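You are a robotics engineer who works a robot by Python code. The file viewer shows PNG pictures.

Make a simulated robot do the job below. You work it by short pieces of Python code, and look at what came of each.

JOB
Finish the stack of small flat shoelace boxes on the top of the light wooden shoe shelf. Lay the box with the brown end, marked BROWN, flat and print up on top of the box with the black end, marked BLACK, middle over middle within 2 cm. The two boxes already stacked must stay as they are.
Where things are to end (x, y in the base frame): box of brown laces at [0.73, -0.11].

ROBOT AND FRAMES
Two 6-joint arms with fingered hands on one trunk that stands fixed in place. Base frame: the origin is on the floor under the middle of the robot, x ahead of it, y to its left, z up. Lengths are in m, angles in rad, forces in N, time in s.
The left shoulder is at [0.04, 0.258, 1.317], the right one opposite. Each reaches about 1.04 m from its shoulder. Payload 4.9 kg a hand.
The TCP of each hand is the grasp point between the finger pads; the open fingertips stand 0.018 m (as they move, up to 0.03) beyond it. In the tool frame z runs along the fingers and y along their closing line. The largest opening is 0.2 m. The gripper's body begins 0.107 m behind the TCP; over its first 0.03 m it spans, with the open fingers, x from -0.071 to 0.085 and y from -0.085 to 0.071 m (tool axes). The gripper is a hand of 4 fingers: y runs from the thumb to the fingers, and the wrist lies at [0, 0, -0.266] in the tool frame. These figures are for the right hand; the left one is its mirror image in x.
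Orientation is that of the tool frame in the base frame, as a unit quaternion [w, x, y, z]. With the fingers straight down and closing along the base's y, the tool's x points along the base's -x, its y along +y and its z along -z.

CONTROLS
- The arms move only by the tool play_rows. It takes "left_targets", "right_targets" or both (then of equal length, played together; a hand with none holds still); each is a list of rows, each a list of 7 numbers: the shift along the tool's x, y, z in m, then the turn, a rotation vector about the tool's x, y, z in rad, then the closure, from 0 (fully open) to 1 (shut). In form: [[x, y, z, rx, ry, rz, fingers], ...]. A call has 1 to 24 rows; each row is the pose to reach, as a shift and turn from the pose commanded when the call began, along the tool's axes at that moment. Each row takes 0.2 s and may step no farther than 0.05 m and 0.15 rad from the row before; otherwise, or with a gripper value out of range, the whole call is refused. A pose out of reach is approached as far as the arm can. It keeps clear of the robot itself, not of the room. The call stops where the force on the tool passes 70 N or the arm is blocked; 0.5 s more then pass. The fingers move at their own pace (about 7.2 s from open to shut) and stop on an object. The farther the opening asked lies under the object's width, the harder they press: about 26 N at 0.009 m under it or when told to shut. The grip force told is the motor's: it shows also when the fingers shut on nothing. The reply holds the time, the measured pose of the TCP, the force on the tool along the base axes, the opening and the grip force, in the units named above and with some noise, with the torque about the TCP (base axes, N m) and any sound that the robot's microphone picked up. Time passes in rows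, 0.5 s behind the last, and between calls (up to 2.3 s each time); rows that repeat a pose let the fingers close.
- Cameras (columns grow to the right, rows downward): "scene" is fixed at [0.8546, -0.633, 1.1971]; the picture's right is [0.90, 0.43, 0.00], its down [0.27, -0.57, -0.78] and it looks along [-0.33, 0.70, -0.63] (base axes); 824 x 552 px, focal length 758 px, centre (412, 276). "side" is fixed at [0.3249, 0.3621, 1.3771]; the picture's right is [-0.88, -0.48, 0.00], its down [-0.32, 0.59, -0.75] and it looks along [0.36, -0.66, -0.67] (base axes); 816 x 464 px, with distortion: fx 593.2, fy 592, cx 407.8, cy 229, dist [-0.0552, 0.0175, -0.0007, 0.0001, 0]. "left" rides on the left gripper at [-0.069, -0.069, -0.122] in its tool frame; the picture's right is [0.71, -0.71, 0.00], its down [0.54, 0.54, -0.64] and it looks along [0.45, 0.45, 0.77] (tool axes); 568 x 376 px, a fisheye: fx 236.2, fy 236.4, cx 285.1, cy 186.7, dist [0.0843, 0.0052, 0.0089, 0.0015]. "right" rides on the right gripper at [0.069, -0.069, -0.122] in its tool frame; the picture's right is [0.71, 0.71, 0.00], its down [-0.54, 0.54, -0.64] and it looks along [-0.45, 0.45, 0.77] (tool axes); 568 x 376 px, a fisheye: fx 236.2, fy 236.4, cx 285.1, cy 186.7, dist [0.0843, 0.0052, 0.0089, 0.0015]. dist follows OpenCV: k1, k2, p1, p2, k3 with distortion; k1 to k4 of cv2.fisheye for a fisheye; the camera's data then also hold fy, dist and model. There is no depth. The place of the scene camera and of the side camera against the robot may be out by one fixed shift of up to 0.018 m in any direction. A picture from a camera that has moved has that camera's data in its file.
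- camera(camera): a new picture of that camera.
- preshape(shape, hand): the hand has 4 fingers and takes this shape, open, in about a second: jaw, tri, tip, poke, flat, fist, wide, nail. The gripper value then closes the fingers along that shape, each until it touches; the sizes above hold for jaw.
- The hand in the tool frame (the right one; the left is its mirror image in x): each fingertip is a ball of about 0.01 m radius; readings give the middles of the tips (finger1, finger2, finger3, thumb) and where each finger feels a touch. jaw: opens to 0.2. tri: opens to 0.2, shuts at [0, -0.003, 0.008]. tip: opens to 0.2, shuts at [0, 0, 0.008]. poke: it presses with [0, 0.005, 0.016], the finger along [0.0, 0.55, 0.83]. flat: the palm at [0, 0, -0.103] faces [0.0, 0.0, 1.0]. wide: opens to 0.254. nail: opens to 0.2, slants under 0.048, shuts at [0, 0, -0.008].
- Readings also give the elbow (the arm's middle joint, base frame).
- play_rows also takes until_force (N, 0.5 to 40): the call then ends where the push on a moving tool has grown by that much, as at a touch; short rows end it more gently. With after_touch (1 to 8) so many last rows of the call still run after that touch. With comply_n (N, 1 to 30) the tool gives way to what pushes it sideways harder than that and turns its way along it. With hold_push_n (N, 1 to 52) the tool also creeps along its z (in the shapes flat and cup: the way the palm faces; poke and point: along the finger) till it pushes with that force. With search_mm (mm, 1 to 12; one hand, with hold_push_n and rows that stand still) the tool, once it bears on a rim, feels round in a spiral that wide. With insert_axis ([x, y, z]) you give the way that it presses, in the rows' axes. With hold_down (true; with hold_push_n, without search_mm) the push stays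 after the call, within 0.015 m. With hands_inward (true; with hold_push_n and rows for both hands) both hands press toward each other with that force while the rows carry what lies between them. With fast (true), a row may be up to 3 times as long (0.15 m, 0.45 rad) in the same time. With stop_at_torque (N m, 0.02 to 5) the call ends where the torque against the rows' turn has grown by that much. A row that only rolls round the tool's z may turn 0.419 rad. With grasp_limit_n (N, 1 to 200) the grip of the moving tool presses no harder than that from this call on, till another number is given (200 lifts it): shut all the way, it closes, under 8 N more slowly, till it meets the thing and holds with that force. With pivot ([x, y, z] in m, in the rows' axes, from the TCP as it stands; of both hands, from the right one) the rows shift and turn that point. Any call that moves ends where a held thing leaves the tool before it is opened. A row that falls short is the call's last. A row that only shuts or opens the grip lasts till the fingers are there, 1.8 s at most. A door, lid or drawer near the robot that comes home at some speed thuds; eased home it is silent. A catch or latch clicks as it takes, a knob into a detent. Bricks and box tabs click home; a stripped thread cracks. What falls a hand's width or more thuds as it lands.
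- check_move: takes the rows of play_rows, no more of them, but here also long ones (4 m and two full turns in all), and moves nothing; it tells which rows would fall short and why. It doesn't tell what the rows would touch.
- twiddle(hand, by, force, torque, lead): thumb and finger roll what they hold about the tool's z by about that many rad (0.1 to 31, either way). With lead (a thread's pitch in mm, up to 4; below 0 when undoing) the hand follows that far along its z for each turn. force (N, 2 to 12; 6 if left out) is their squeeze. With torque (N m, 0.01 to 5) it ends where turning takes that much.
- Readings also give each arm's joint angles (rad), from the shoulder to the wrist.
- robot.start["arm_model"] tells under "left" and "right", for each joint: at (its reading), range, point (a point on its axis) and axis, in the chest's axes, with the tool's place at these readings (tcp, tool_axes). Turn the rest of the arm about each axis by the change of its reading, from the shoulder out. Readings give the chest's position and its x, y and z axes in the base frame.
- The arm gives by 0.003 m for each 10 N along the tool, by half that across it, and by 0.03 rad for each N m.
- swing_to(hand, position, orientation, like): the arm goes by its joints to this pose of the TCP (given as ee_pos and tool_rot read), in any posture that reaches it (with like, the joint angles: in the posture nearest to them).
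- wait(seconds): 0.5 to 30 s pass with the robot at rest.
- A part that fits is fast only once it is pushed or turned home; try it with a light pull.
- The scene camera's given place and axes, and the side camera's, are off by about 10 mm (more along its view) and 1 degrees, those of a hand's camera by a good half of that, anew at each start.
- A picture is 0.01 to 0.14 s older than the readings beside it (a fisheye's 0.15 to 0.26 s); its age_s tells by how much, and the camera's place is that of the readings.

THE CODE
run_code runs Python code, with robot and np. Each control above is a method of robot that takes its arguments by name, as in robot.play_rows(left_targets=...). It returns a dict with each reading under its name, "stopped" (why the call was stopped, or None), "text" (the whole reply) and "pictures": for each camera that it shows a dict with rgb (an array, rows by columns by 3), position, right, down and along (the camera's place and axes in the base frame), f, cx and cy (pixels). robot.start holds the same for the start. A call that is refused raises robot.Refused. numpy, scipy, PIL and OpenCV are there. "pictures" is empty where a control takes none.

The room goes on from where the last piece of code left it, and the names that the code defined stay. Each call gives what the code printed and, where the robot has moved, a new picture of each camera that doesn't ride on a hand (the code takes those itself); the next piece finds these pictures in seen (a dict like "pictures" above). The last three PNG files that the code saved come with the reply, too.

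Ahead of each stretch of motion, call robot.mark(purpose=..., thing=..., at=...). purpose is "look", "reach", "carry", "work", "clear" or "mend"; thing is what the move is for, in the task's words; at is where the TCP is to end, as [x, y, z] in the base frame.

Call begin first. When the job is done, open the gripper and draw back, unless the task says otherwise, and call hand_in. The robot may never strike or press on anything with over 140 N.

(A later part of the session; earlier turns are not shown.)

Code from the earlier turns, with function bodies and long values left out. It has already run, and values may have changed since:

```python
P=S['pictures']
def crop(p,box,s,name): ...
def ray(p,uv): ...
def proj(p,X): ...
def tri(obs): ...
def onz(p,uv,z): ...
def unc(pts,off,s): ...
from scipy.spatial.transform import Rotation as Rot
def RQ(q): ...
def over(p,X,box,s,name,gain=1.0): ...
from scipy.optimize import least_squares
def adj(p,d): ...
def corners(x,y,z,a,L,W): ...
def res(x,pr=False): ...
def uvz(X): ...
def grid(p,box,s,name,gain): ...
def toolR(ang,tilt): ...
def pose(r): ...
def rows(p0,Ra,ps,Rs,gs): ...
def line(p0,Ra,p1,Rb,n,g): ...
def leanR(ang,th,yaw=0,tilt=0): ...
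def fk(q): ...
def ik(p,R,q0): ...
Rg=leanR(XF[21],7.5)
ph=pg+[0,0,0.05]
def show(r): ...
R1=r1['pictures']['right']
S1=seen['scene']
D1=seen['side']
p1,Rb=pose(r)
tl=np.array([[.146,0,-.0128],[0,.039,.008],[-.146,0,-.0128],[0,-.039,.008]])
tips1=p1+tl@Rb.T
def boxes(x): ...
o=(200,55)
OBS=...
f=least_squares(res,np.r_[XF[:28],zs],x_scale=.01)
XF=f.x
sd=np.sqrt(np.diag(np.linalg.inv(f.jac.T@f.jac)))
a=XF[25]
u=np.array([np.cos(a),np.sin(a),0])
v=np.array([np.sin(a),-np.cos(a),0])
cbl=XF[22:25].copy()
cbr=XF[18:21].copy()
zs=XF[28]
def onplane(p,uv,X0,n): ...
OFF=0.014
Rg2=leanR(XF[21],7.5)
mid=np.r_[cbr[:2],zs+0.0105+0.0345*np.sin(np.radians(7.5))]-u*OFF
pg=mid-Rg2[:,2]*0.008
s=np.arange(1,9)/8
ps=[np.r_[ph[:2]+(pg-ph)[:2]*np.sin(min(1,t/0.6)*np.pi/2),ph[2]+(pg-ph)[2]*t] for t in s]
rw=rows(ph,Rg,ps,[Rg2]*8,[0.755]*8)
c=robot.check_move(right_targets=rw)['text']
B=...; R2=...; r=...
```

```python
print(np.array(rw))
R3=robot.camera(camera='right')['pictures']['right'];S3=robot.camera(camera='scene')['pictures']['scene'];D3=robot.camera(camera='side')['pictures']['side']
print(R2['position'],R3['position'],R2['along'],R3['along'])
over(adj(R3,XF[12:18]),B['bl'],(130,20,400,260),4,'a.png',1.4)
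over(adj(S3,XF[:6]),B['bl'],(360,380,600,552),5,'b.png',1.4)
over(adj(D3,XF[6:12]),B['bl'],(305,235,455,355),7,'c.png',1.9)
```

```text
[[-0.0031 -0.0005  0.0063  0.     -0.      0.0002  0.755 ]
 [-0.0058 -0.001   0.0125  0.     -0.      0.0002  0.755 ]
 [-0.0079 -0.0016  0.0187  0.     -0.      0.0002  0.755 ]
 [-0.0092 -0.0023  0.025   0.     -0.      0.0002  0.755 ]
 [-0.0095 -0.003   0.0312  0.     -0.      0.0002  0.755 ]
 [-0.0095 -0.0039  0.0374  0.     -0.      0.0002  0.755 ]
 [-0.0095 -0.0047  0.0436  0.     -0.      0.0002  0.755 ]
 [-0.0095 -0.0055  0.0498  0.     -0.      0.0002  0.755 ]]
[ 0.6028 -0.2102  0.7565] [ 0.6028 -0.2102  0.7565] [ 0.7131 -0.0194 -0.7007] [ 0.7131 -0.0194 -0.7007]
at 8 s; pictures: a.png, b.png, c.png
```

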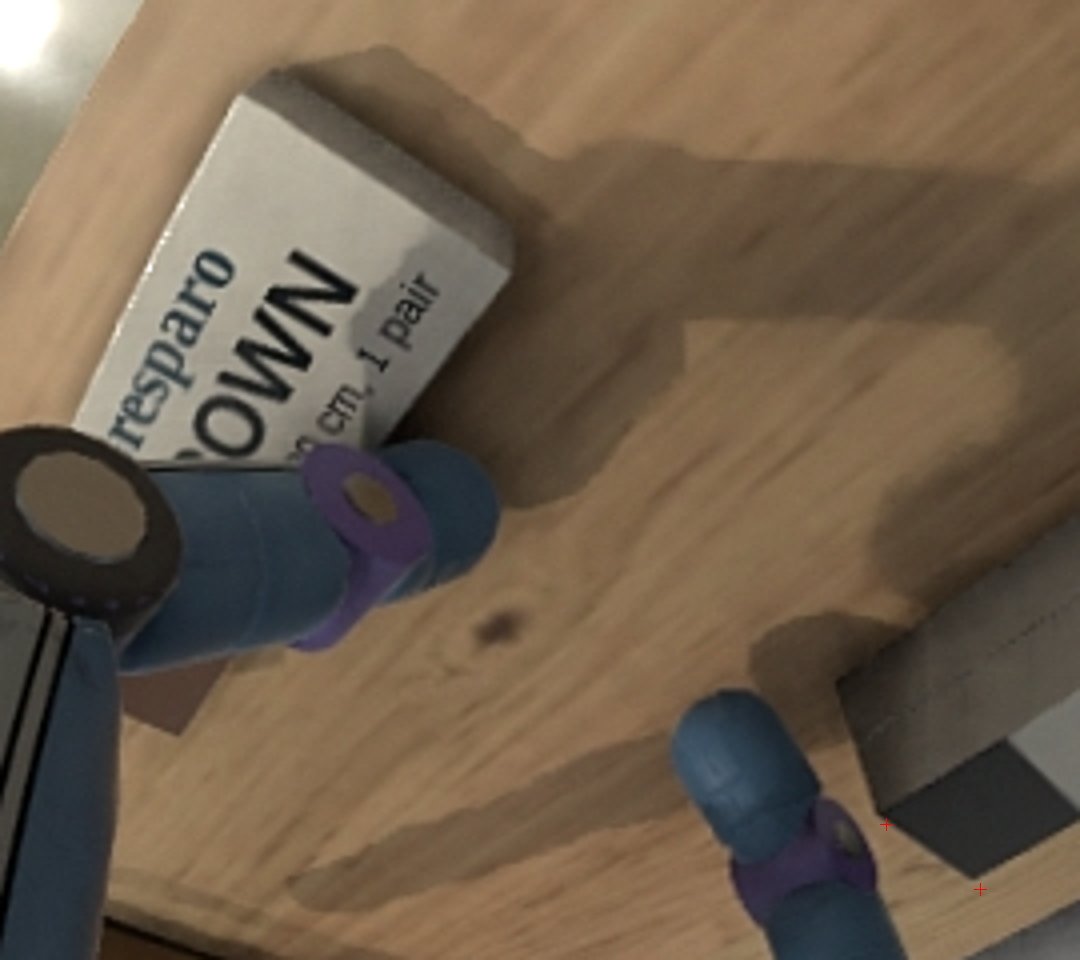

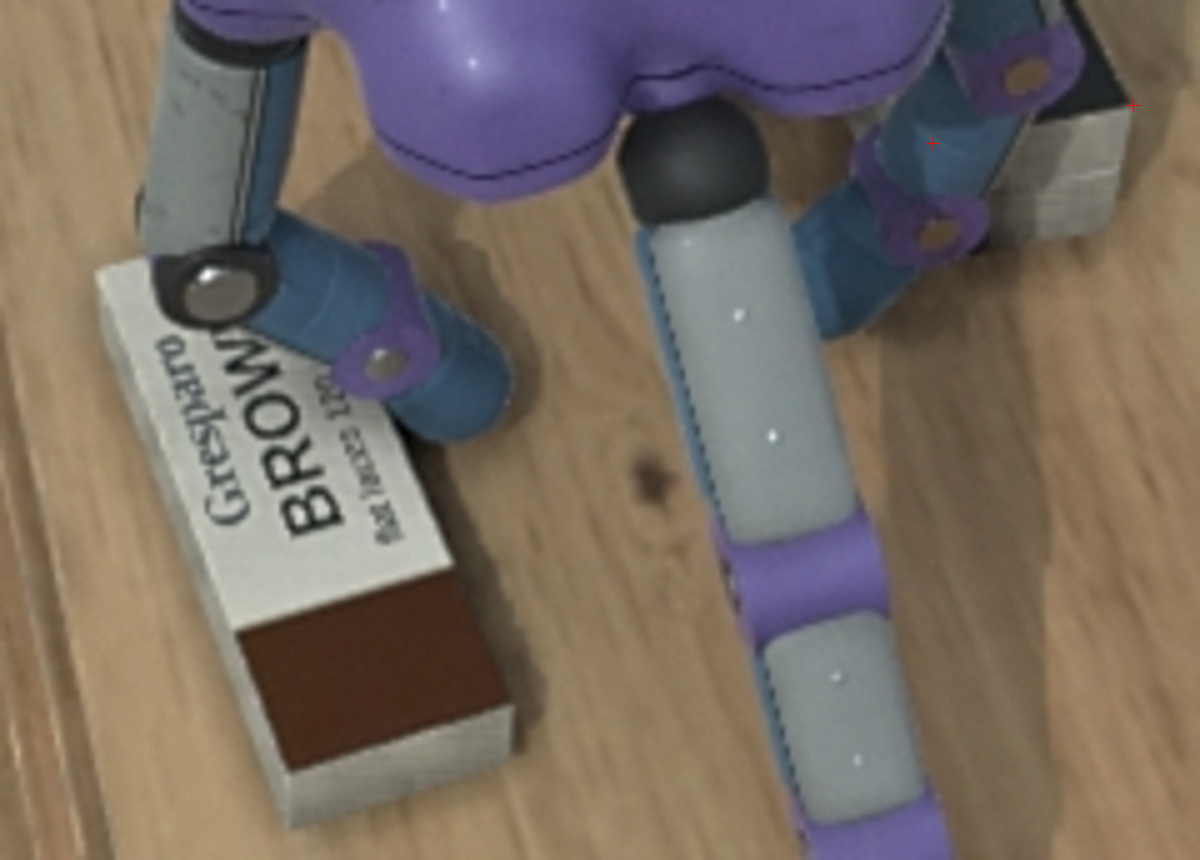

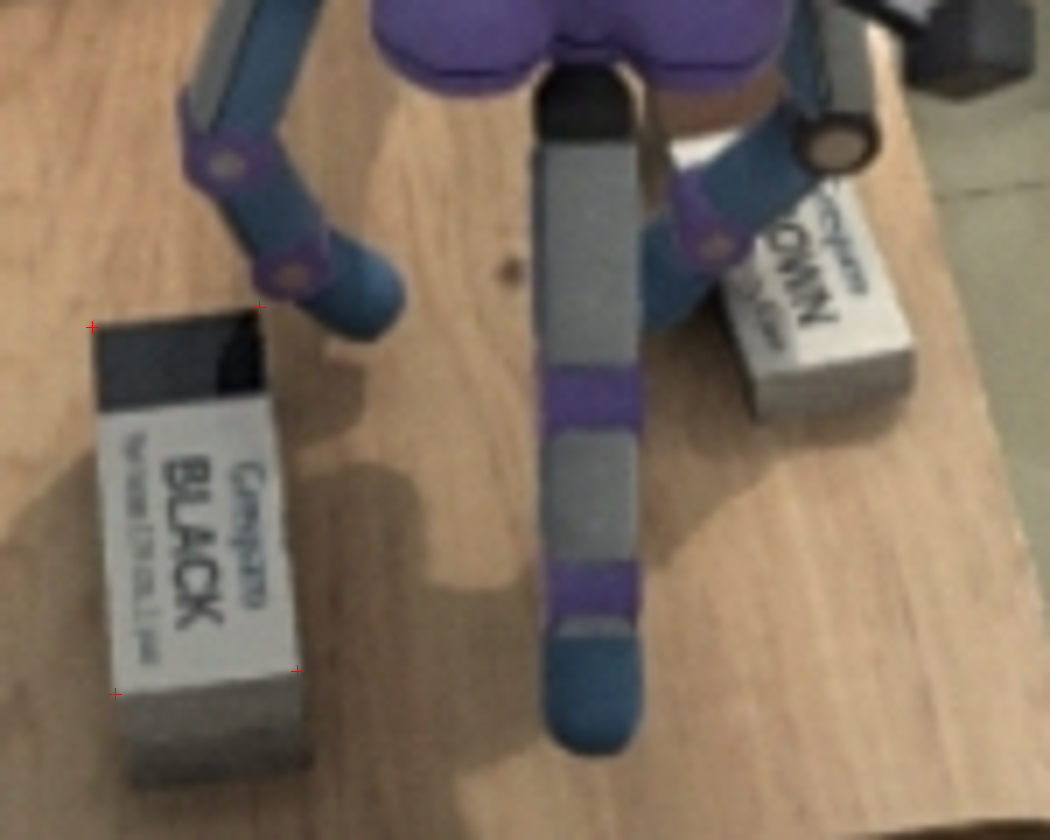

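```python
def fitbox(obs,x0,free3=False):
    def cs(x):
        C=corners(0,0,0,x[3],*XF[26:28])
        if free3: C=C@Rot.from_rotvec(u*x[4]+v*x[5]).as_matrix().T
        return C+x[:3]
    def e(x): return np.concatenate([(proj(p,cs(x)[i])-uv).ravel()*w for p,i,uv,w in obs])
    s=least_squares(e,np.r_[x0,0,0] if free3 else x0,x_scale=.01);print('res',np.round(s.fun,1));return s.x
ob=[(adj(S3,XF[:6]),[0,2,3],unc([(95,273),(514,704),(289,772)],(360,380),5),1),
(adj(D3,XF[6:12]),[0,1],unc([(914,349),(751,376)],(305,235),7),1),
(adj(R3,XF[12:18]),[0,1,2],unc([(238,93),(511,273),(179,737)],(130,20),4),.5)]
nb=fitbox(ob,[.67,-.25,.638,2.3]);print(nb,np.degrees(nb[3]),uvz(nb[:3]))
print(fitbox(ob[:2],[.67,-.25,.638,2.3]),fitbox(ob[2:],[.67,-.25,.638,2.3]),fitbox(ob,[.67,-.25,.638,2.3],True))
p2,Rc=pose(r);print(uvz(p2+np.array(r['right_fingertips'])@Rc.T))
```

```text
res [ 1.4 -0.3 -0.   0.1  0.   0.2 -0.6 -0.2 -0.1  0.5 -0.9 -0.8 -0.3 -0.7
 -0.3  0.5]
[ 0.6708 -0.2668  0.6373  2.3351] 133.7941421949545 [[-0.0854 -0.1465  0.6373]]
res [ 0.4 -0.  -0.2 -0.2  0.   0.2 -0.1 -0.4  0.5  0.4]
res [ 0.1  0.  -0.1 -0.1 -0.   0.1]
res [ 1.4 -0.4 -0.  -0.1  0.1  0.5 -0.6 -0.1 -0.   0.3 -0.8 -1.  -0.2 -0.6
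 -0.2  0.5]
[ 0.6704 -0.2671  0.6375  2.3434] [ 0.6719 -0.267   0.6355  2.33  ] [ 0.6707 -0.2667  0.6373  2.3357 -0.0155  0.0083]
[[ 0.0732 -0.0819  0.6545]
 [-0.0699 -0.0464  0.6414]
 [-0.2162 -0.0832  0.6579]
 [-0.0704 -0.1136  0.633 ]]
at 8 s; pictures: none, as the robot has not moved
```

```python
ab=2.338;ub=np.array([np.cos(ab),np.sin(ab),0]);cb2=np.array([0.6707,-0.2669,0.6378])
OFF=0.004
Rn=leanR(ab,7.5)
mid=np.r_[cb2[:2],zs+0.0100+0.037*np.sin(np.radians(7.5))]-ub*OFF
pn=mid-Rn[:,2]*0.008
print(ik(pn,Rn,np.array(r['right_joint angles'])))
print(robot.check_move(right_targets=rows(pg,Rg2,[pn],[Rn],[.73]))['text'])
pn_h=pn+[0,0,0.032]
n=11;s=np.arange(1,n+1)/n;s=s*s*(3-2*s)
def bez(Pts,t):
    Pts=[np.array(p) for p in Pts]
    while len(Pts)>1: Pts=[p+(q-p)*t for p,q in zip(Pts,Pts[1:])]
    return Pts[0]
ps=[bez([pg,pg+[0,0,.035],pg+[0,0,.05],pn_h+[0,0,.016],pn_h],t) for t in s]
w=Rot.from_matrix(Rg2.T@Rn).as_rotvec()
Rs=[Rg2@Rot.from_rotvec(w*t*t).as_matrix() for t in s]
rw=rows(pg,Rg2,ps,Rs,[.755]*5+[.73]*6)
print(uvz(np.array(ps)))
c=robot.check_move(right_targets=rw+rows(pg,Rg2,[pn],[Rn],[.73]))['text'];print(c)
if c.startswith('every'):
    robot.mark(purpose='mend',thing='box of brown laces',at=[float(t) for t in pn])
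    r=robot.play_rows(right_targets=rw);show(r);print(pn_h)
    CB=corners(*cb2,ab,*XF[26:28])
    R4=robot.camera(camera='right')['pictures']['right']
    over(adj(R4,XF[12:18]),np.vstack([CB,B['bl']]),(130,0,500,280),3,'a.png',1.4)
    over(adj(robot.camera(camera='scene')['pictures']['scene'],XF[:6]),np.vstack([CB,B['bl']]),(330,310,610,552),4,'b.png',1.4)
```

```text
(array([ 0.5557,  0.0545, -0.    ,  0.8172,  2.8406,  1.5272,  1.8663]), np.float64(5.338546817994343e-16))
every row is in reach
right fingertips at the last pose, as now bent (base frame): [[0.572, -0.169, 0.655], [0.698, -0.247, 0.641], [0.773, -0.377, 0.657], [0.649, -0.294, 0.632]]
[[-0.0676 -0.0796  0.6468]
 [-0.0676 -0.0797  0.6549]
 [-0.0681 -0.081   0.6653]
 [-0.0694 -0.0853  0.6752]
 [-0.0724 -0.0943  0.6827]
 [-0.0768 -0.1081  0.6866]
 [-0.0819 -0.1236  0.6869]
 [-0.0861 -0.1368  0.6843]
 [-0.0887 -0.1446  0.6804]
 [-0.0895 -0.1471  0.6769]
 [-0.0895 -0.1473  0.6755]]
every row is in reach
right fingertips at the last pose, as now bent (base frame): [[0.572, -0.169, 0.655], [0.698, -0.247, 0.641], [0.773, -0.377, 0.657], [0.649, -0.294, 0.632]]
stopped None
t: 10.6
right_ee_pos: [0.6704, -0.2717, 0.6757]
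right_tool_rot: [0.026, 0.392, 0.918, 0.059]
right_force: [-0.7, 0.2, 0.1]
right_torque: [-0.01, -0.03, -0.03]
right_finger_gap: 0.0541
right_gripper_force: 0.1
right_shape: tip
right_fingertips: [[0.1431, 0.0003, -0.0102], [-0.0013, 0.0372, 0.0077], [-0.1463, -0.0007, -0.013], [0.0001, -0.037, 0.0077]]
right_joint angles: [0.522, 0.058, 0.0, 0.953, 2.786, 1.655, 1.833]
right_elbow: [0.2547, -0.2812, 1.0091]
right joints allow a turn about the tool's z of: [1.047, -4.712]
[ 0.6727 -0.2705  0.6755]
at 11 s; pictures: scene, side, a.png, b.png
```

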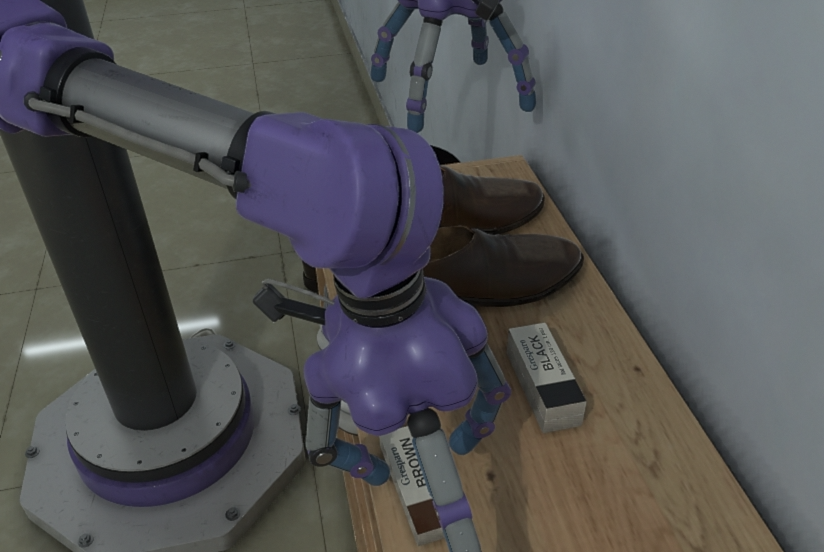

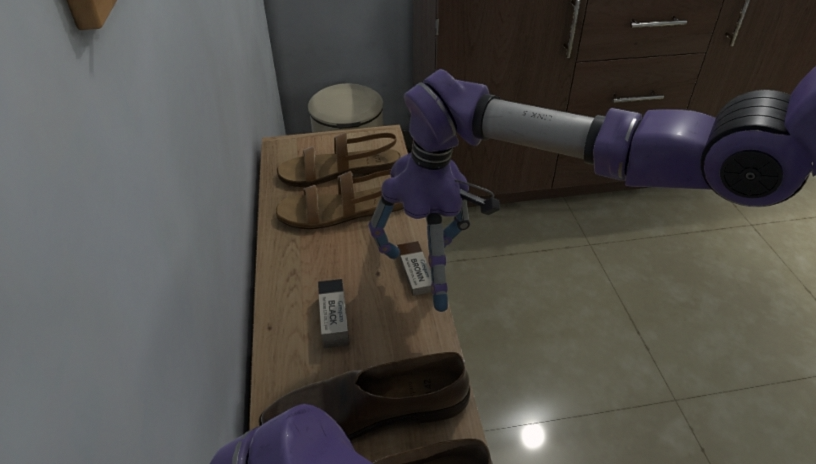

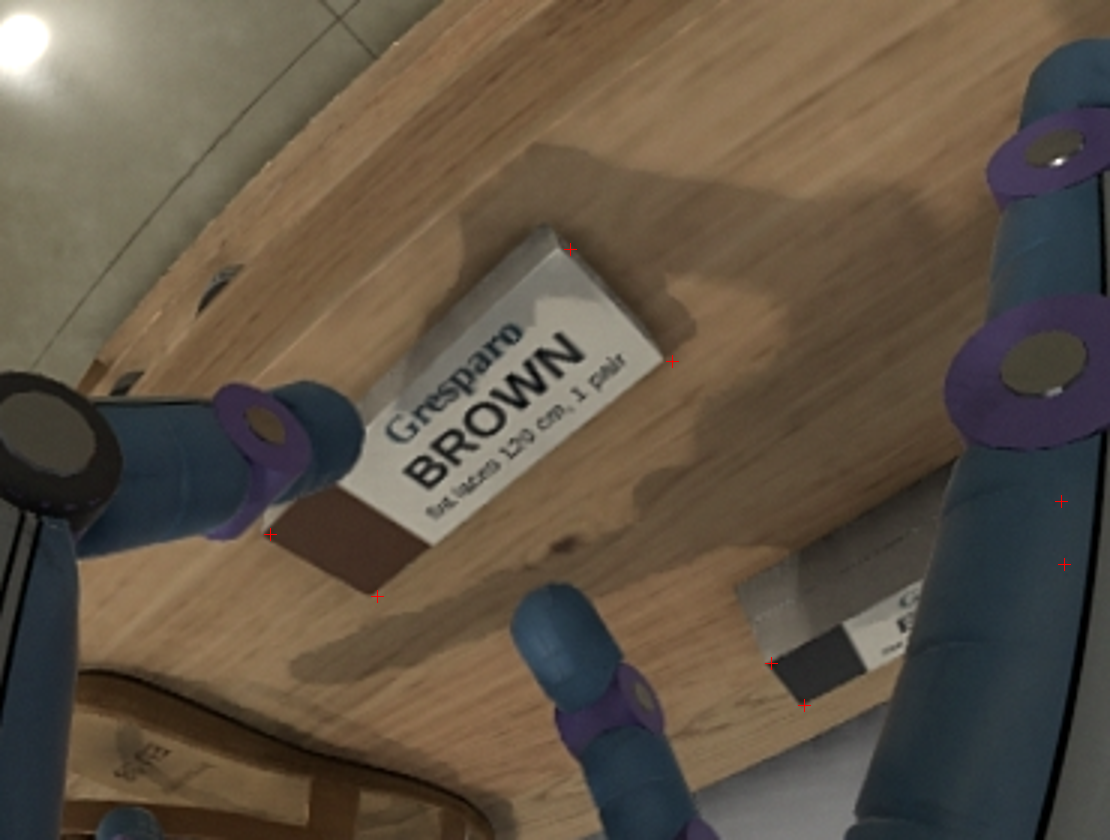

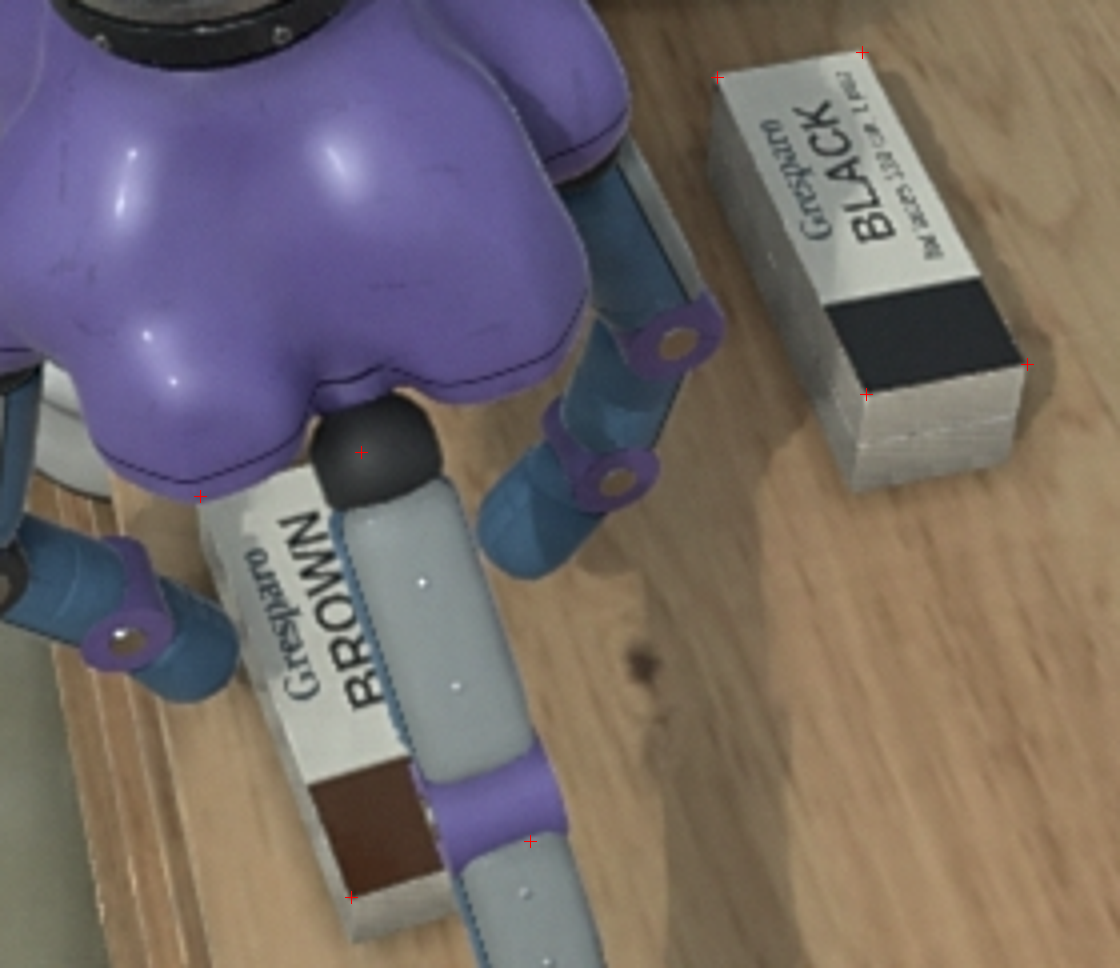

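```python
pn2=pn+np.array([0.0007,0.0004,-0.0003])
rw=rows(pn_h,Rn,[pn_h+(pn2-pn_h)*t for t in (.15,.35,.55,.75,.9,1)],[Rn]*6,[.73]*6)
robot.mark(purpose='reach',thing='box of brown laces',at=[float(t) for t in pn2])
r=robot.play_rows(right_targets=rw,until_force=4);show(r);print(pn2)
R5=robot.camera(camera='right')['pictures']['right']
over(adj(R5,XF[12:18]),np.vstack([CB,B['bl']]),(130,0,500,280),3,'a.png',1.4)
over(adj(robot.camera(camera='scene')['pictures']['scene'],XF[:6]),np.vstack([CB,B['bl']]),(330,400,530,552),5,'b.png',1.4)
p2,Rc=pose(r);print(uvz(p2+np.array(r['right_fingertips'])@Rc.T))
```

```text
stopped None
t: 12.3
right_ee_pos: [0.6734, -0.2719, 0.6438]
right_tool_rot: [0.026, 0.392, 0.918, 0.059]
right_force: [-0.1, -0.2, 0.2]
right_torque: [-0.01, -0.01, 0.01]
right_finger_gap: 0.0539
right_gripper_force: 0.1
right_shape: tip
right_fingertips: [[0.1431, 0.0003, -0.0102], [-0.0013, 0.0372, 0.0077], [-0.1463, -0.0007, -0.013], [0.0001, -0.037, 0.0077]]
right_joint angles: [0.559, 0.054, 0.0, 0.813, 2.838, 1.525, 1.873]
right_elbow: [0.2669, -0.2789, 1.0192]
right joints allow a turn about the tool's z of: [1.047, -4.887]
[ 0.6734 -0.2701  0.6432]
[[ 0.0513 -0.1625  0.6537]
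 [-0.0887 -0.1098  0.641 ]
 [-0.2369 -0.1358  0.6568]
 [-0.0944 -0.1832  0.6314]]
at 12 s; pictures: scene, side, a.png, b.png
```

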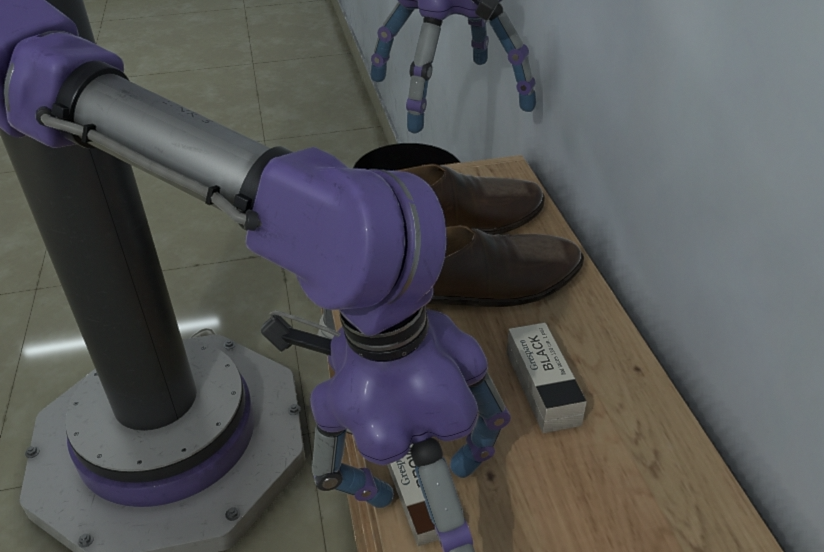

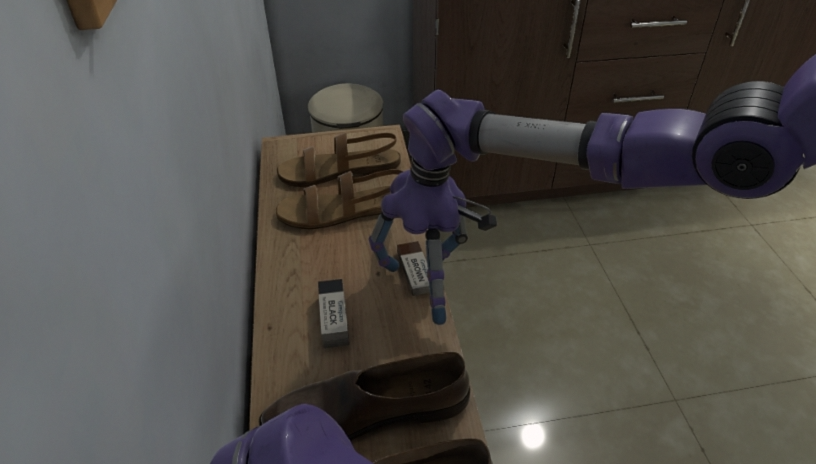

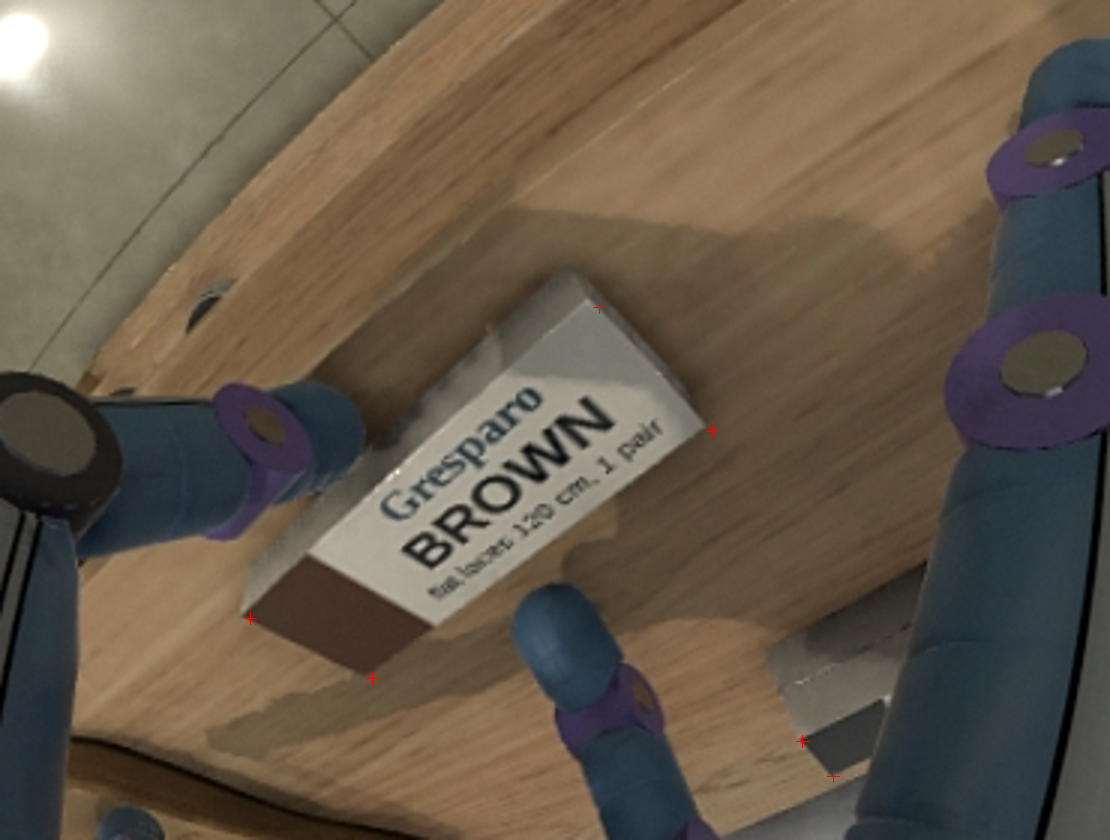

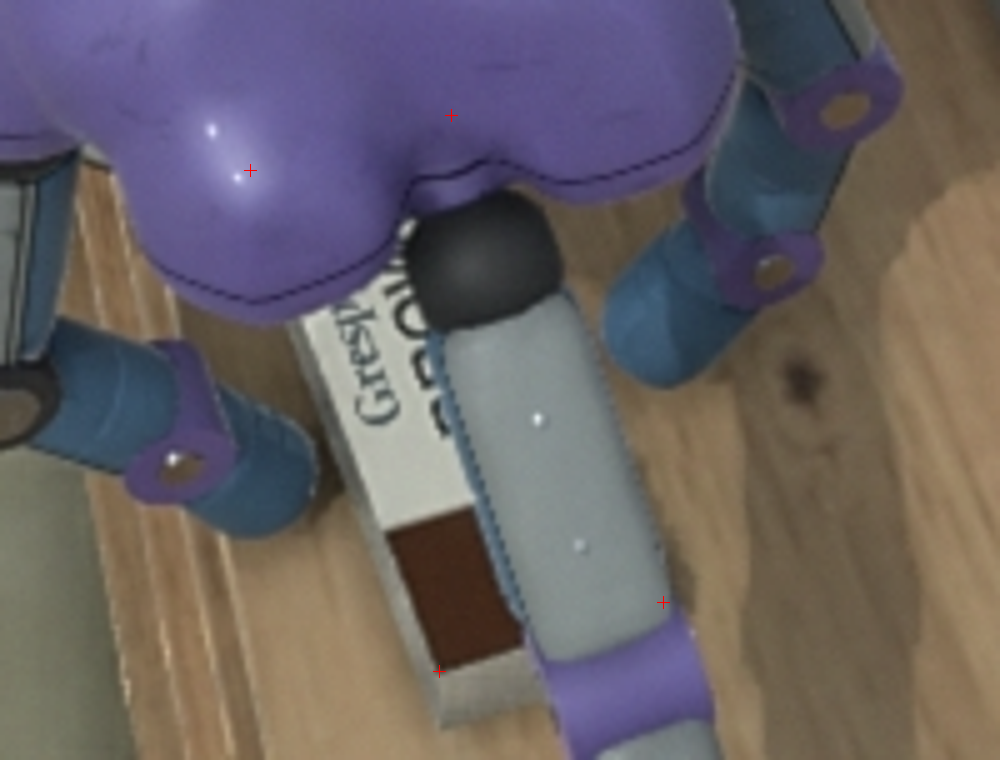

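```python
r=robot.play_rows(right_targets=[[0,0,0,0,0,0,0.87]],grasp_limit_n=10);show(r)
R6=robot.camera(camera='right')['pictures']['right']
over(adj(R6,XF[12:18]),np.vstack([CB,B['bl']]),(130,0,500,280),3,'a.png',1.4)
over(adj(robot.camera(camera='scene')['pictures']['scene'],XF[:6]),np.vstack([CB,B['bl']]),(330,400,530,552),5,'b.png',1.4)
```

```text
stopped None
t: 13.4
right_ee_pos: [0.6734, -0.2722, 0.6434]
right_tool_rot: [0.026, 0.392, 0.918, 0.059]
right_force: [-0.3, -0.4, 0.1]
right_mean force: [0.09, -0.18, 0.28]
right_torque: [-0.01, -0.05, -0.01]
right_finger_gap: 0.0369
right_gripper_force: 10.1
right_shape: tip
right_fingertips: [[0.1319, 0.0001, -0.0004], [-0.0004, 0.026, 0.007], [-0.1349, 0.0006, -0.0035], [-0.0001, -0.0289, 0.0085]]
right_touch: [-, [0.0005, 0.0196, 0.0067], -, [-0.0005, -0.02, 0.0081]]
right_joint angles: [0.557, 0.054, 0.0, 0.815, 2.838, 1.524, 1.873]
right_elbow: [0.2669, -0.2789, 1.0192]
right joints allow a turn about the tool's z of: [1.047, -4.887]
at 13 s; pictures: scene, side, a.png, b.png
```

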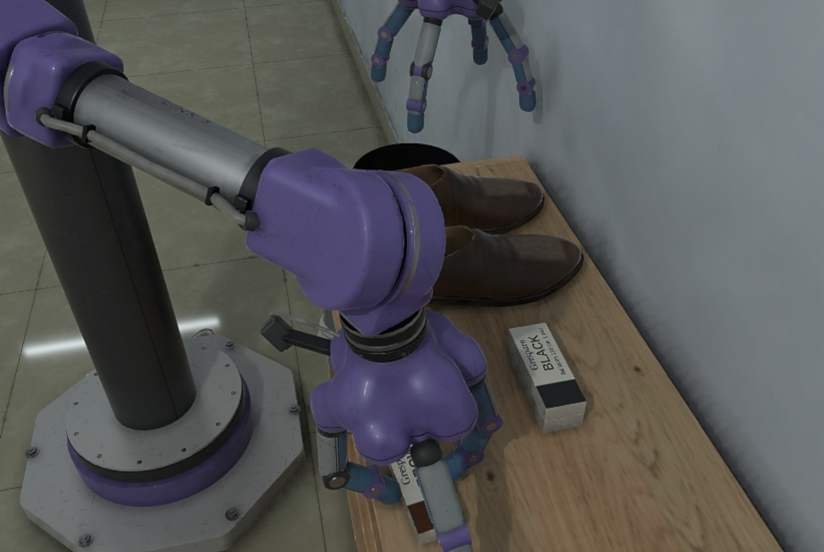

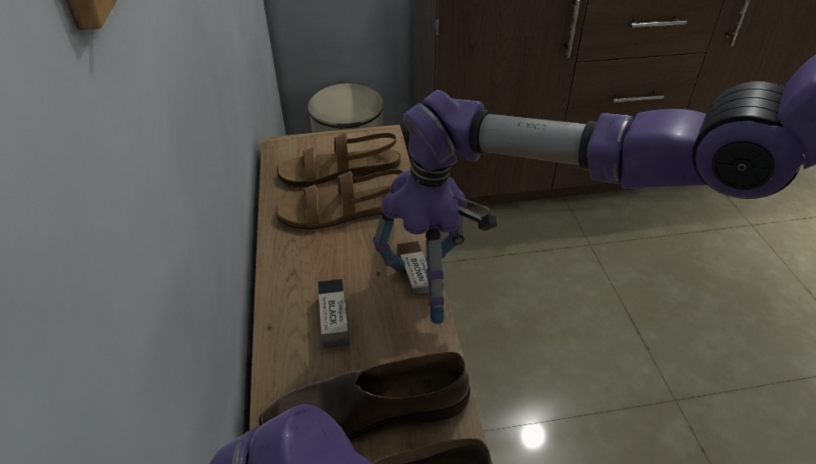

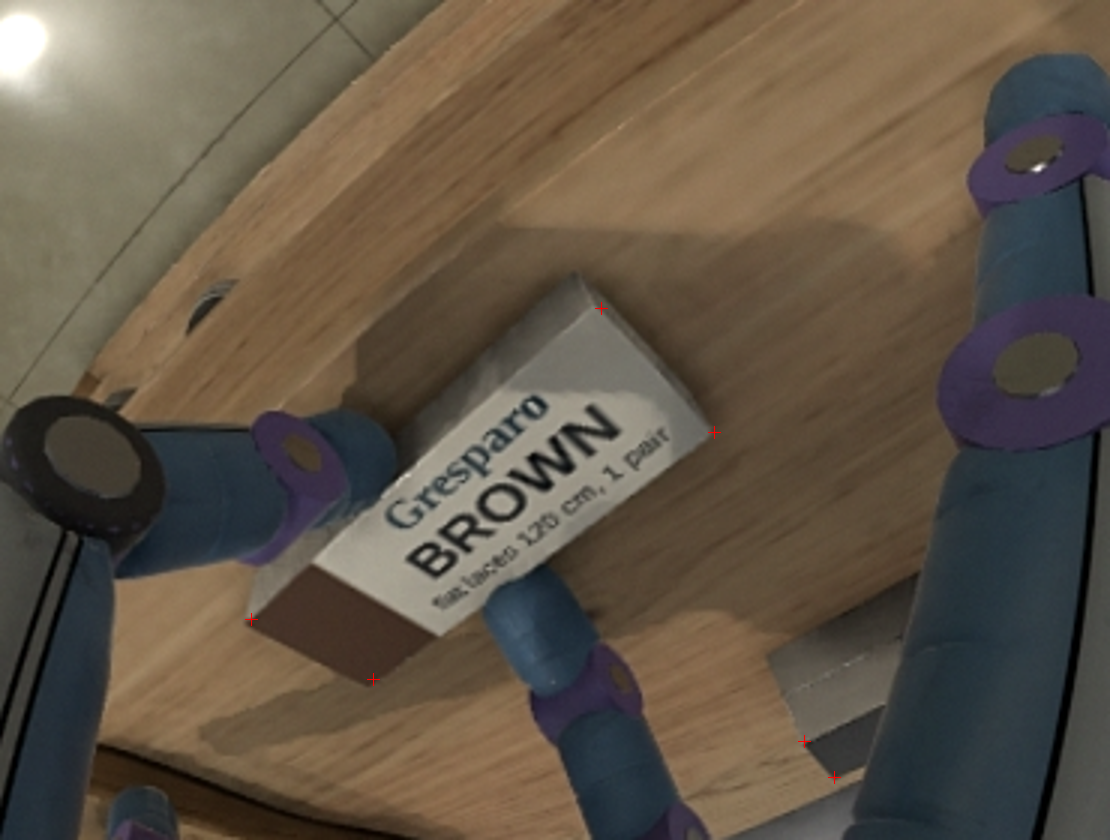

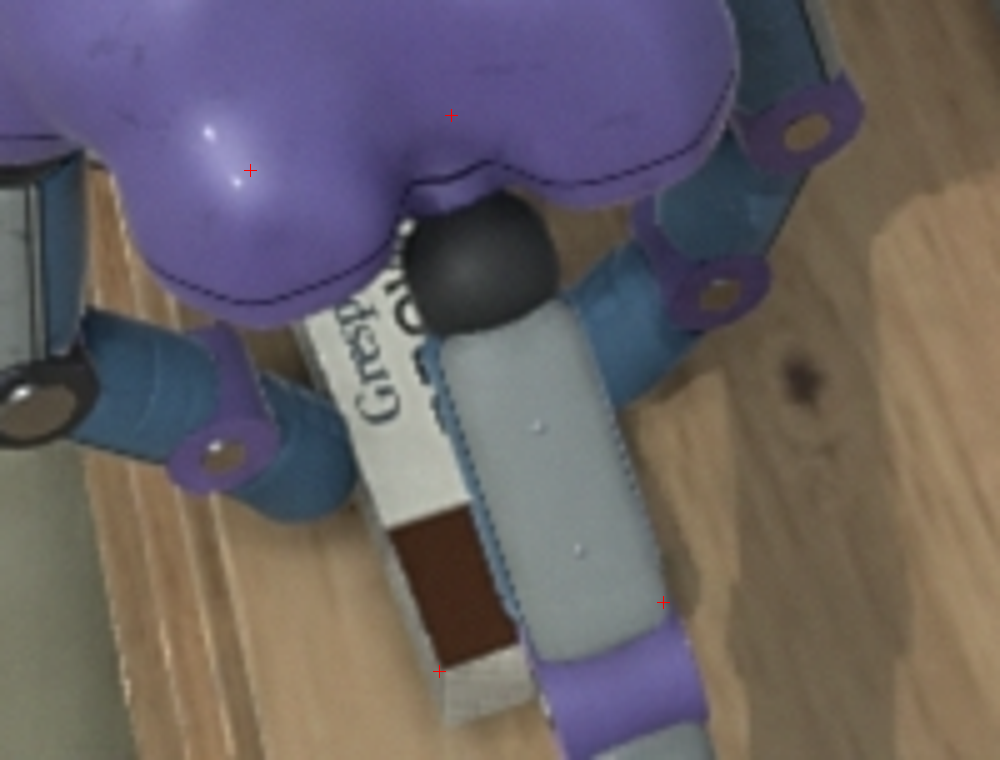

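```python
Rp=leanR(a,9.5)
pm=cbl+u*(-0.06)+v*(-0.095);pm[2]=pn2[2]+0.058
w=Rot.from_matrix(Rn.T@Rp).as_rotvec();Rm=Rn@Rot.from_rotvec(w*.4).as_matrix()
n=10;s=np.arange(1,n+1)/n;s=s*s*(3-2*s)
ps=[bez([pn2,pn2+[0,0,.05],pm],t) for t in s]
rw=rows(pn2,Rn,ps,[Rn@Rot.from_rotvec(w*.4*t*t).as_matrix() for t in s],[.87]*n)
robot.mark(purpose='carry',thing='box of brown laces',at=[0.735,-0.114,0.679])
r=robot.play_rows(right_targets=rw);show(r);print(pm)
R7=robot.camera(camera='right')['pictures']['right'];S7=robot.camera(camera='scene')['pictures']['scene'];D7=robot.camera(camera='side')['pictures']['side']
over(R7,None,(200,80,380,240),6,'a.png',1.5)
over(S7,None,(400,330,560,490),6,'b.png',1.5)
over(D7,None,(340,210,450,310),8,'c.png',1.9)
```

```text
stopped None
t: 15.9
right_ee_pos: [0.6953, -0.2148, 0.7018]
right_tool_rot: [0.031, 0.409, 0.91, 0.063]
right_force: [0.1, -0.6, -0.1]
right_torque: [-0.02, 0.0, 0.01]
right_finger_gap: 0.0367
right_gripper_force: 10.0
right_shape: tip
right_fingertips: [[0.1287, 0.0004, -0.0005], [-0.0001, 0.0262, 0.008], [-0.1153, -0.0001, 0.0066], [-0.0001, -0.0289, 0.0085]]
right_touch: [-, [-0.0004, 0.0192, 0.0072], -, [-0.0002, -0.0218, 0.0085]]
right_joint angles: [0.581, -0.028, 0.0, 0.925, 2.704, 1.676, 1.913]
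right_elbow: [0.2713, -0.2452, 1.0242]
right joints allow a turn about the tool's z of: [1.047, -4.887]
[ 0.6956 -0.2149  0.7012]
at 16 s; pictures: scene, side, a.png, b.png, c.png
```

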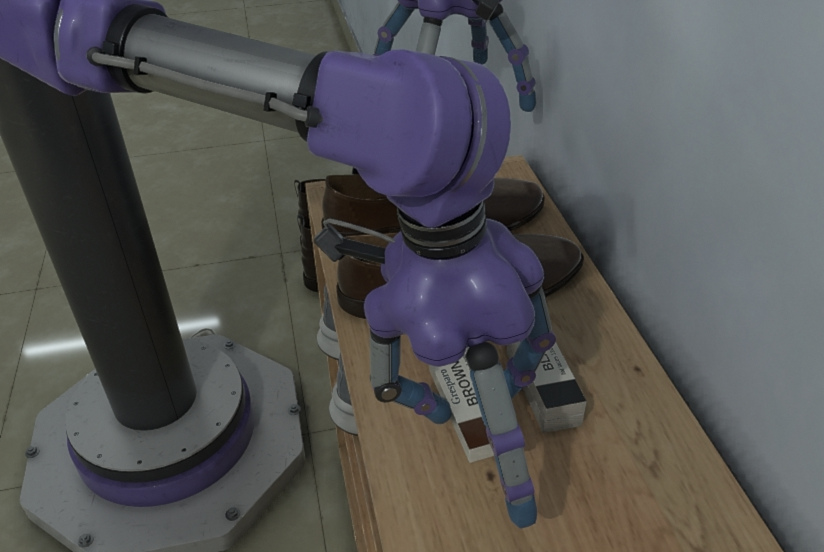

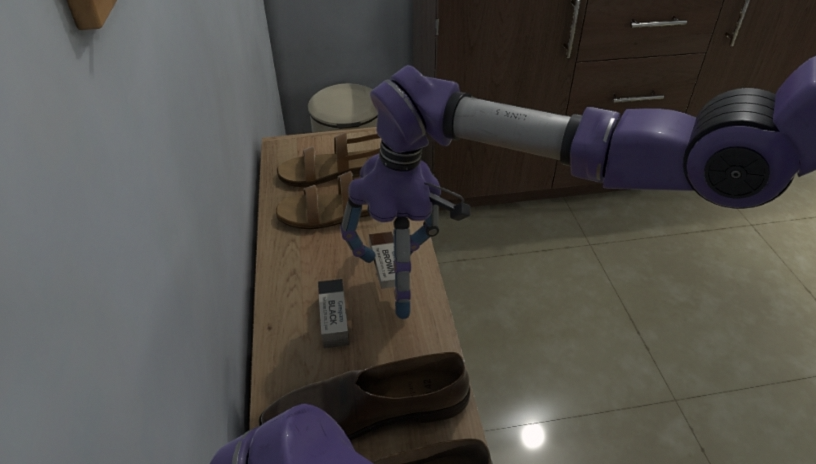

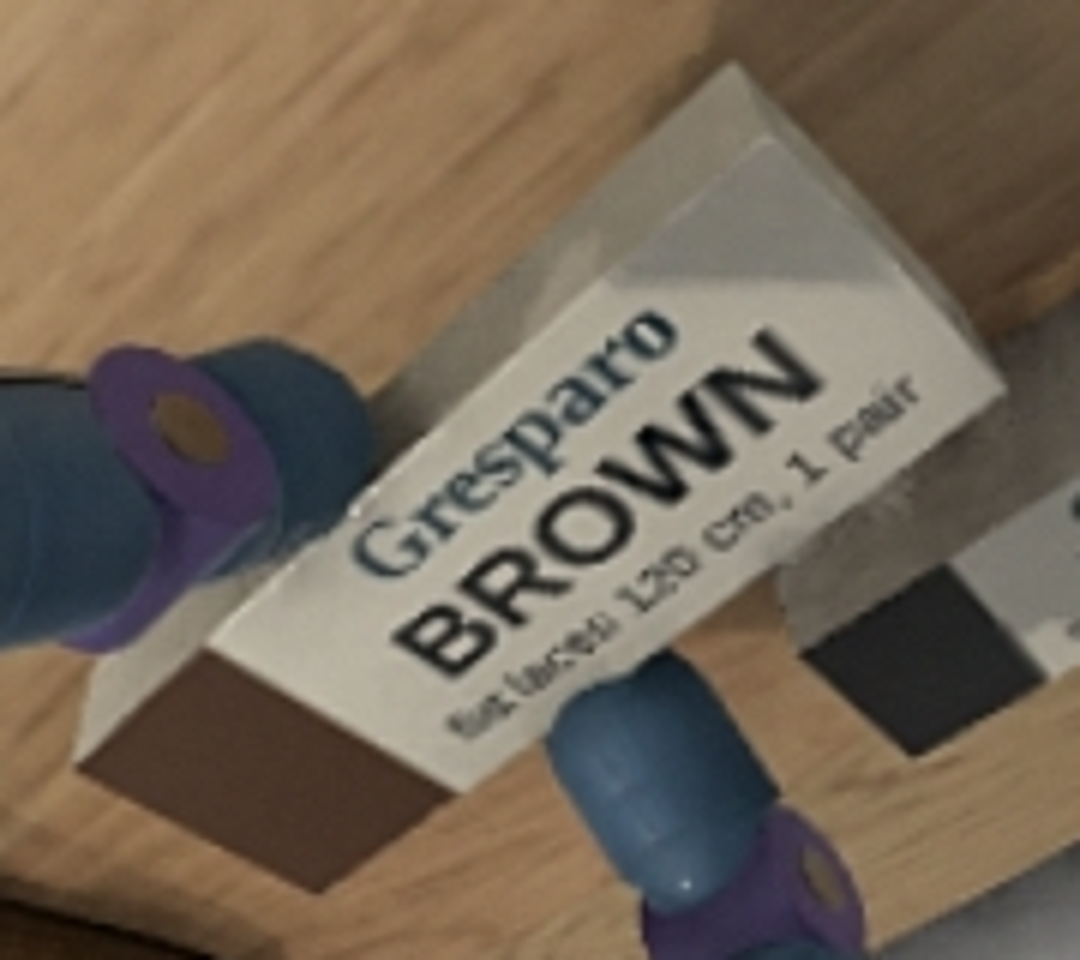

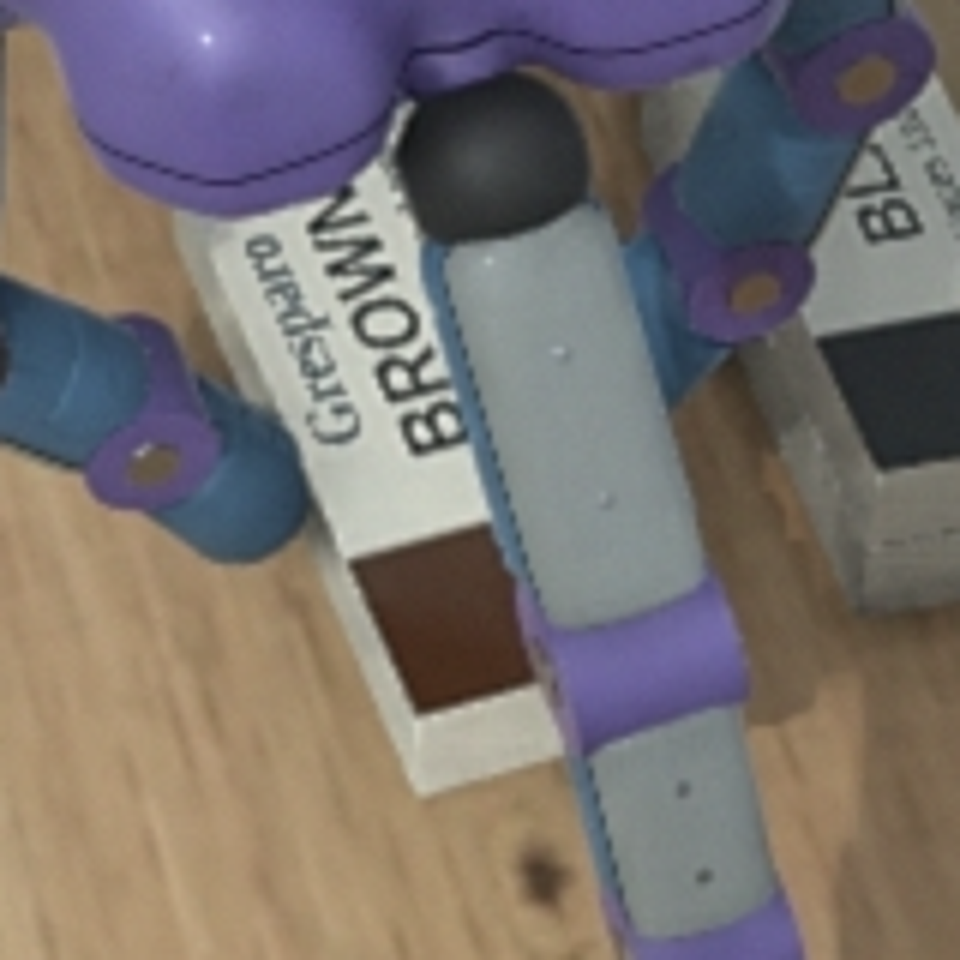

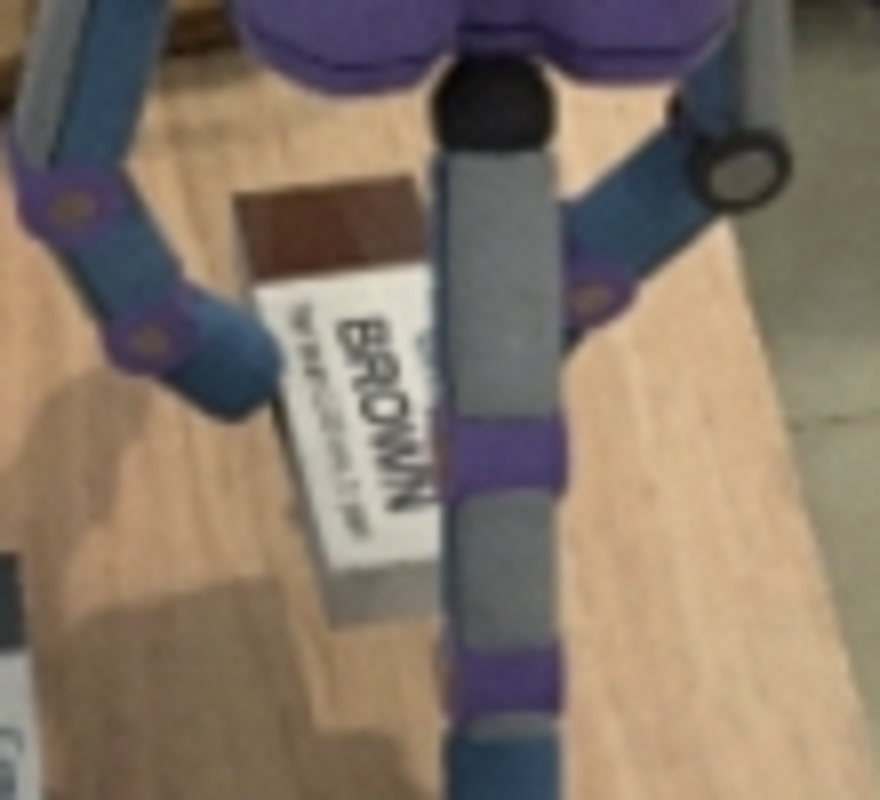

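```python
H=0.0177
def box8(x):
    C=corners(0,0,0,x[3],*XF[26:28]);C=np.vstack([C,C-[0,0,H]])
    return C@Rot.from_rotvec(u*x[4]+v*x[5]).as_matrix().T+x[:3]
def fit8(obs,x0):
    s=least_squares(lambda x:np.concatenate([(proj(p,box8(x)[i])-uv).ravel()*w for p,i,uv,w in obs]),x0,x_scale=.01)
    print('res',np.round(s.fun,1));print(uvz(s.x[:3]),np.degrees(s.x[3:]));return s.x
ob=[(adj(R7,XF[12:18]),[0,1,2,3,4],unc([(768,137),(1006,391),(321,895),(76,767),(735,59)],(200,80),6),.7),
(adj(S7,XF[:6]),[3,7],unc([(418,716),(420,799)],(400,330),6),1),
(adj(D7,XF[6:12]),[1,2,3,5],unc([(329,570),(232,193),(413,174),(335,628)],(340,210),8),1)]
xb=fit8(ob,np.r_[pm,2.29,0,0]);print(uvz(box8(xb)))
print(proj(adj(R7,XF[12:18]),B['bl'][[2,3]]),unc([(915,759),(799,655)],(200,80),6))
```

```text
res [-0.  -0.3 -0.2 -0.1  0.3 -0.6  0.  -0.5 -0.5  0.4 -0.1 -0.1 -0.1 -0.6
 -0.  -0.6 -0.4  0.  -0.1 -0.5 -0.8 -0.1]
[[-0.0566 -0.095   0.6972]] [132.3088  -2.6774   0.1541]
[[-0.0039 -0.1184  0.6963]
 [-0.0011 -0.0794  0.6981]
 [-0.1093 -0.0716  0.6982]
 [-0.1121 -0.1106  0.6964]
 [-0.0038 -0.1176  0.6786]
 [-0.001  -0.0785  0.6804]
 [-0.1093 -0.0707  0.6805]
 [-0.1121 -0.1098  0.6787]]
[[351.5415 204.7495]
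 [332.4296 187.1215]] [[352.0833 206.0833]
 [332.75   188.75  ]]
at 16 s; pictures: none, as the robot has not moved
```

```python
p7,Rr7=pose(r)
loc=(box8(xb)-p7)@Rr7
Rp=leanR(a-np.radians(0.6),9.5)
W=loc@Rp.T
pp=np.r_[cbl[:2]-W[4:].mean(0)[:2],cbl[2]-W[4:,2].min()]
print(pp,uvz(W+pp))
pph=pp+[0,0,0.011]
n=12;s=np.arange(1,n+1)/n;s=s*s*(3-2*s)
w=Rot.from_matrix(Rm.T@Rp).as_rotvec()
ps=[bez([pm,np.r_[pp[:2],pm[2]+.004],pph],t) for t in s]
rw=rows(pm,Rm,ps,[Rm@Rot.from_rotvec(w*(1-(1-t)**2)).as_matrix() for t in s],[.87]*n)
c=robot.check_move(right_targets=rw+rows(pm,Rm,[pp-[0,0,.003]],[Rp],[.87]))['text'];print(c)
if c.startswith('every'):
    robot.mark(purpose='carry',thing='box of brown laces',at=[float(t) for t in pp])
    r=robot.play_rows(right_targets=rw);show(r);print(pph)
    R8=robot.camera(camera='right')['pictures']['right'];S8=robot.camera(camera='scene')['pictures']['scene'];D8=robot.camera(camera='side')['pictures']['side']
    p8,Rr8=pose(r);Xb=np.vstack([loc@Rr8.T+p8,B['bl']]);print(uvz(Xb))
    over(adj(R8,XF[12:18]),Xb,(200,60,380,240),6,'a.png',1.5)
    over(adj(S8,XF[:6]),Xb,(470,280,630,440),6,'b.png',1.5)
    over(adj(D8,XF[6:12]),Xb,(280,245,390,355),8,'c.png',1.9)
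```

```text
[ 0.7337 -0.1127  0.6796] [[ 0.0541 -0.0209  0.6739]
 [ 0.0542  0.0181  0.6767]
 [-0.0543  0.0184  0.6763]
 [-0.0544 -0.0207  0.6735]
 [ 0.0542 -0.0197  0.6562]
 [ 0.0543  0.0194  0.6591]
 [-0.0542  0.0197  0.6586]
 [-0.0543 -0.0194  0.6558]]
every row is in reach
right fingertips at the last pose, as now bent (base frame): [[0.655, -0.011, 0.677], [0.755, -0.097, 0.673], [0.805, -0.203, 0.67], [0.713, -0.129, 0.664]]
stopped None
t: 18.6
right_ee_pos: [0.7331, -0.1126, 0.6913]
right_tool_rot: [0.037, 0.441, 0.894, 0.071]
right_force: [-0.3, -0.4, -0.1]
right_torque: [-0.01, 0.01, 0.01]
right_finger_gap: 0.0365
right_gripper_force: 9.6
right_shape: tip
right_fingertips: [[0.1287, 0.0004, -0.0005], [-0.0001, 0.0271, 0.008], [-0.1153, -0.0001, 0.0066], [0.0004, -0.0268, 0.0074]]
right_touch: [-, [0.0004, 0.0198, 0.0071], -, [0.0006, -0.0198, 0.0088]]
right_joint angles: [0.798, -0.164, 0.0, 0.513, 2.709, 1.396, 2.211]
right_elbow: [0.3272, -0.1986, 1.0836]
right joints allow a turn about the tool's z of: [0.698, -5.061]
[ 0.7337 -0.1127  0.6906]
[[ 0.0546 -0.0213  0.6855]
 [ 0.0546  0.0178  0.6881]
 [-0.0539  0.0178  0.688 ]
 [-0.0539 -0.0213  0.6854]
 [ 0.0546 -0.0201  0.6678]
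 [ 0.0546  0.0189  0.6704]
 [-0.0539  0.019   0.6704]
 [-0.0539 -0.0201  0.6678]
 [ 0.0543 -0.0196  0.6558]
 [ 0.0543  0.0196  0.6558]
 [-0.0543  0.0196  0.6558]
 [-0.0543 -0.0196  0.6558]]
at 19 s; pictures: scene, side, a.png, b.png, c.png
```

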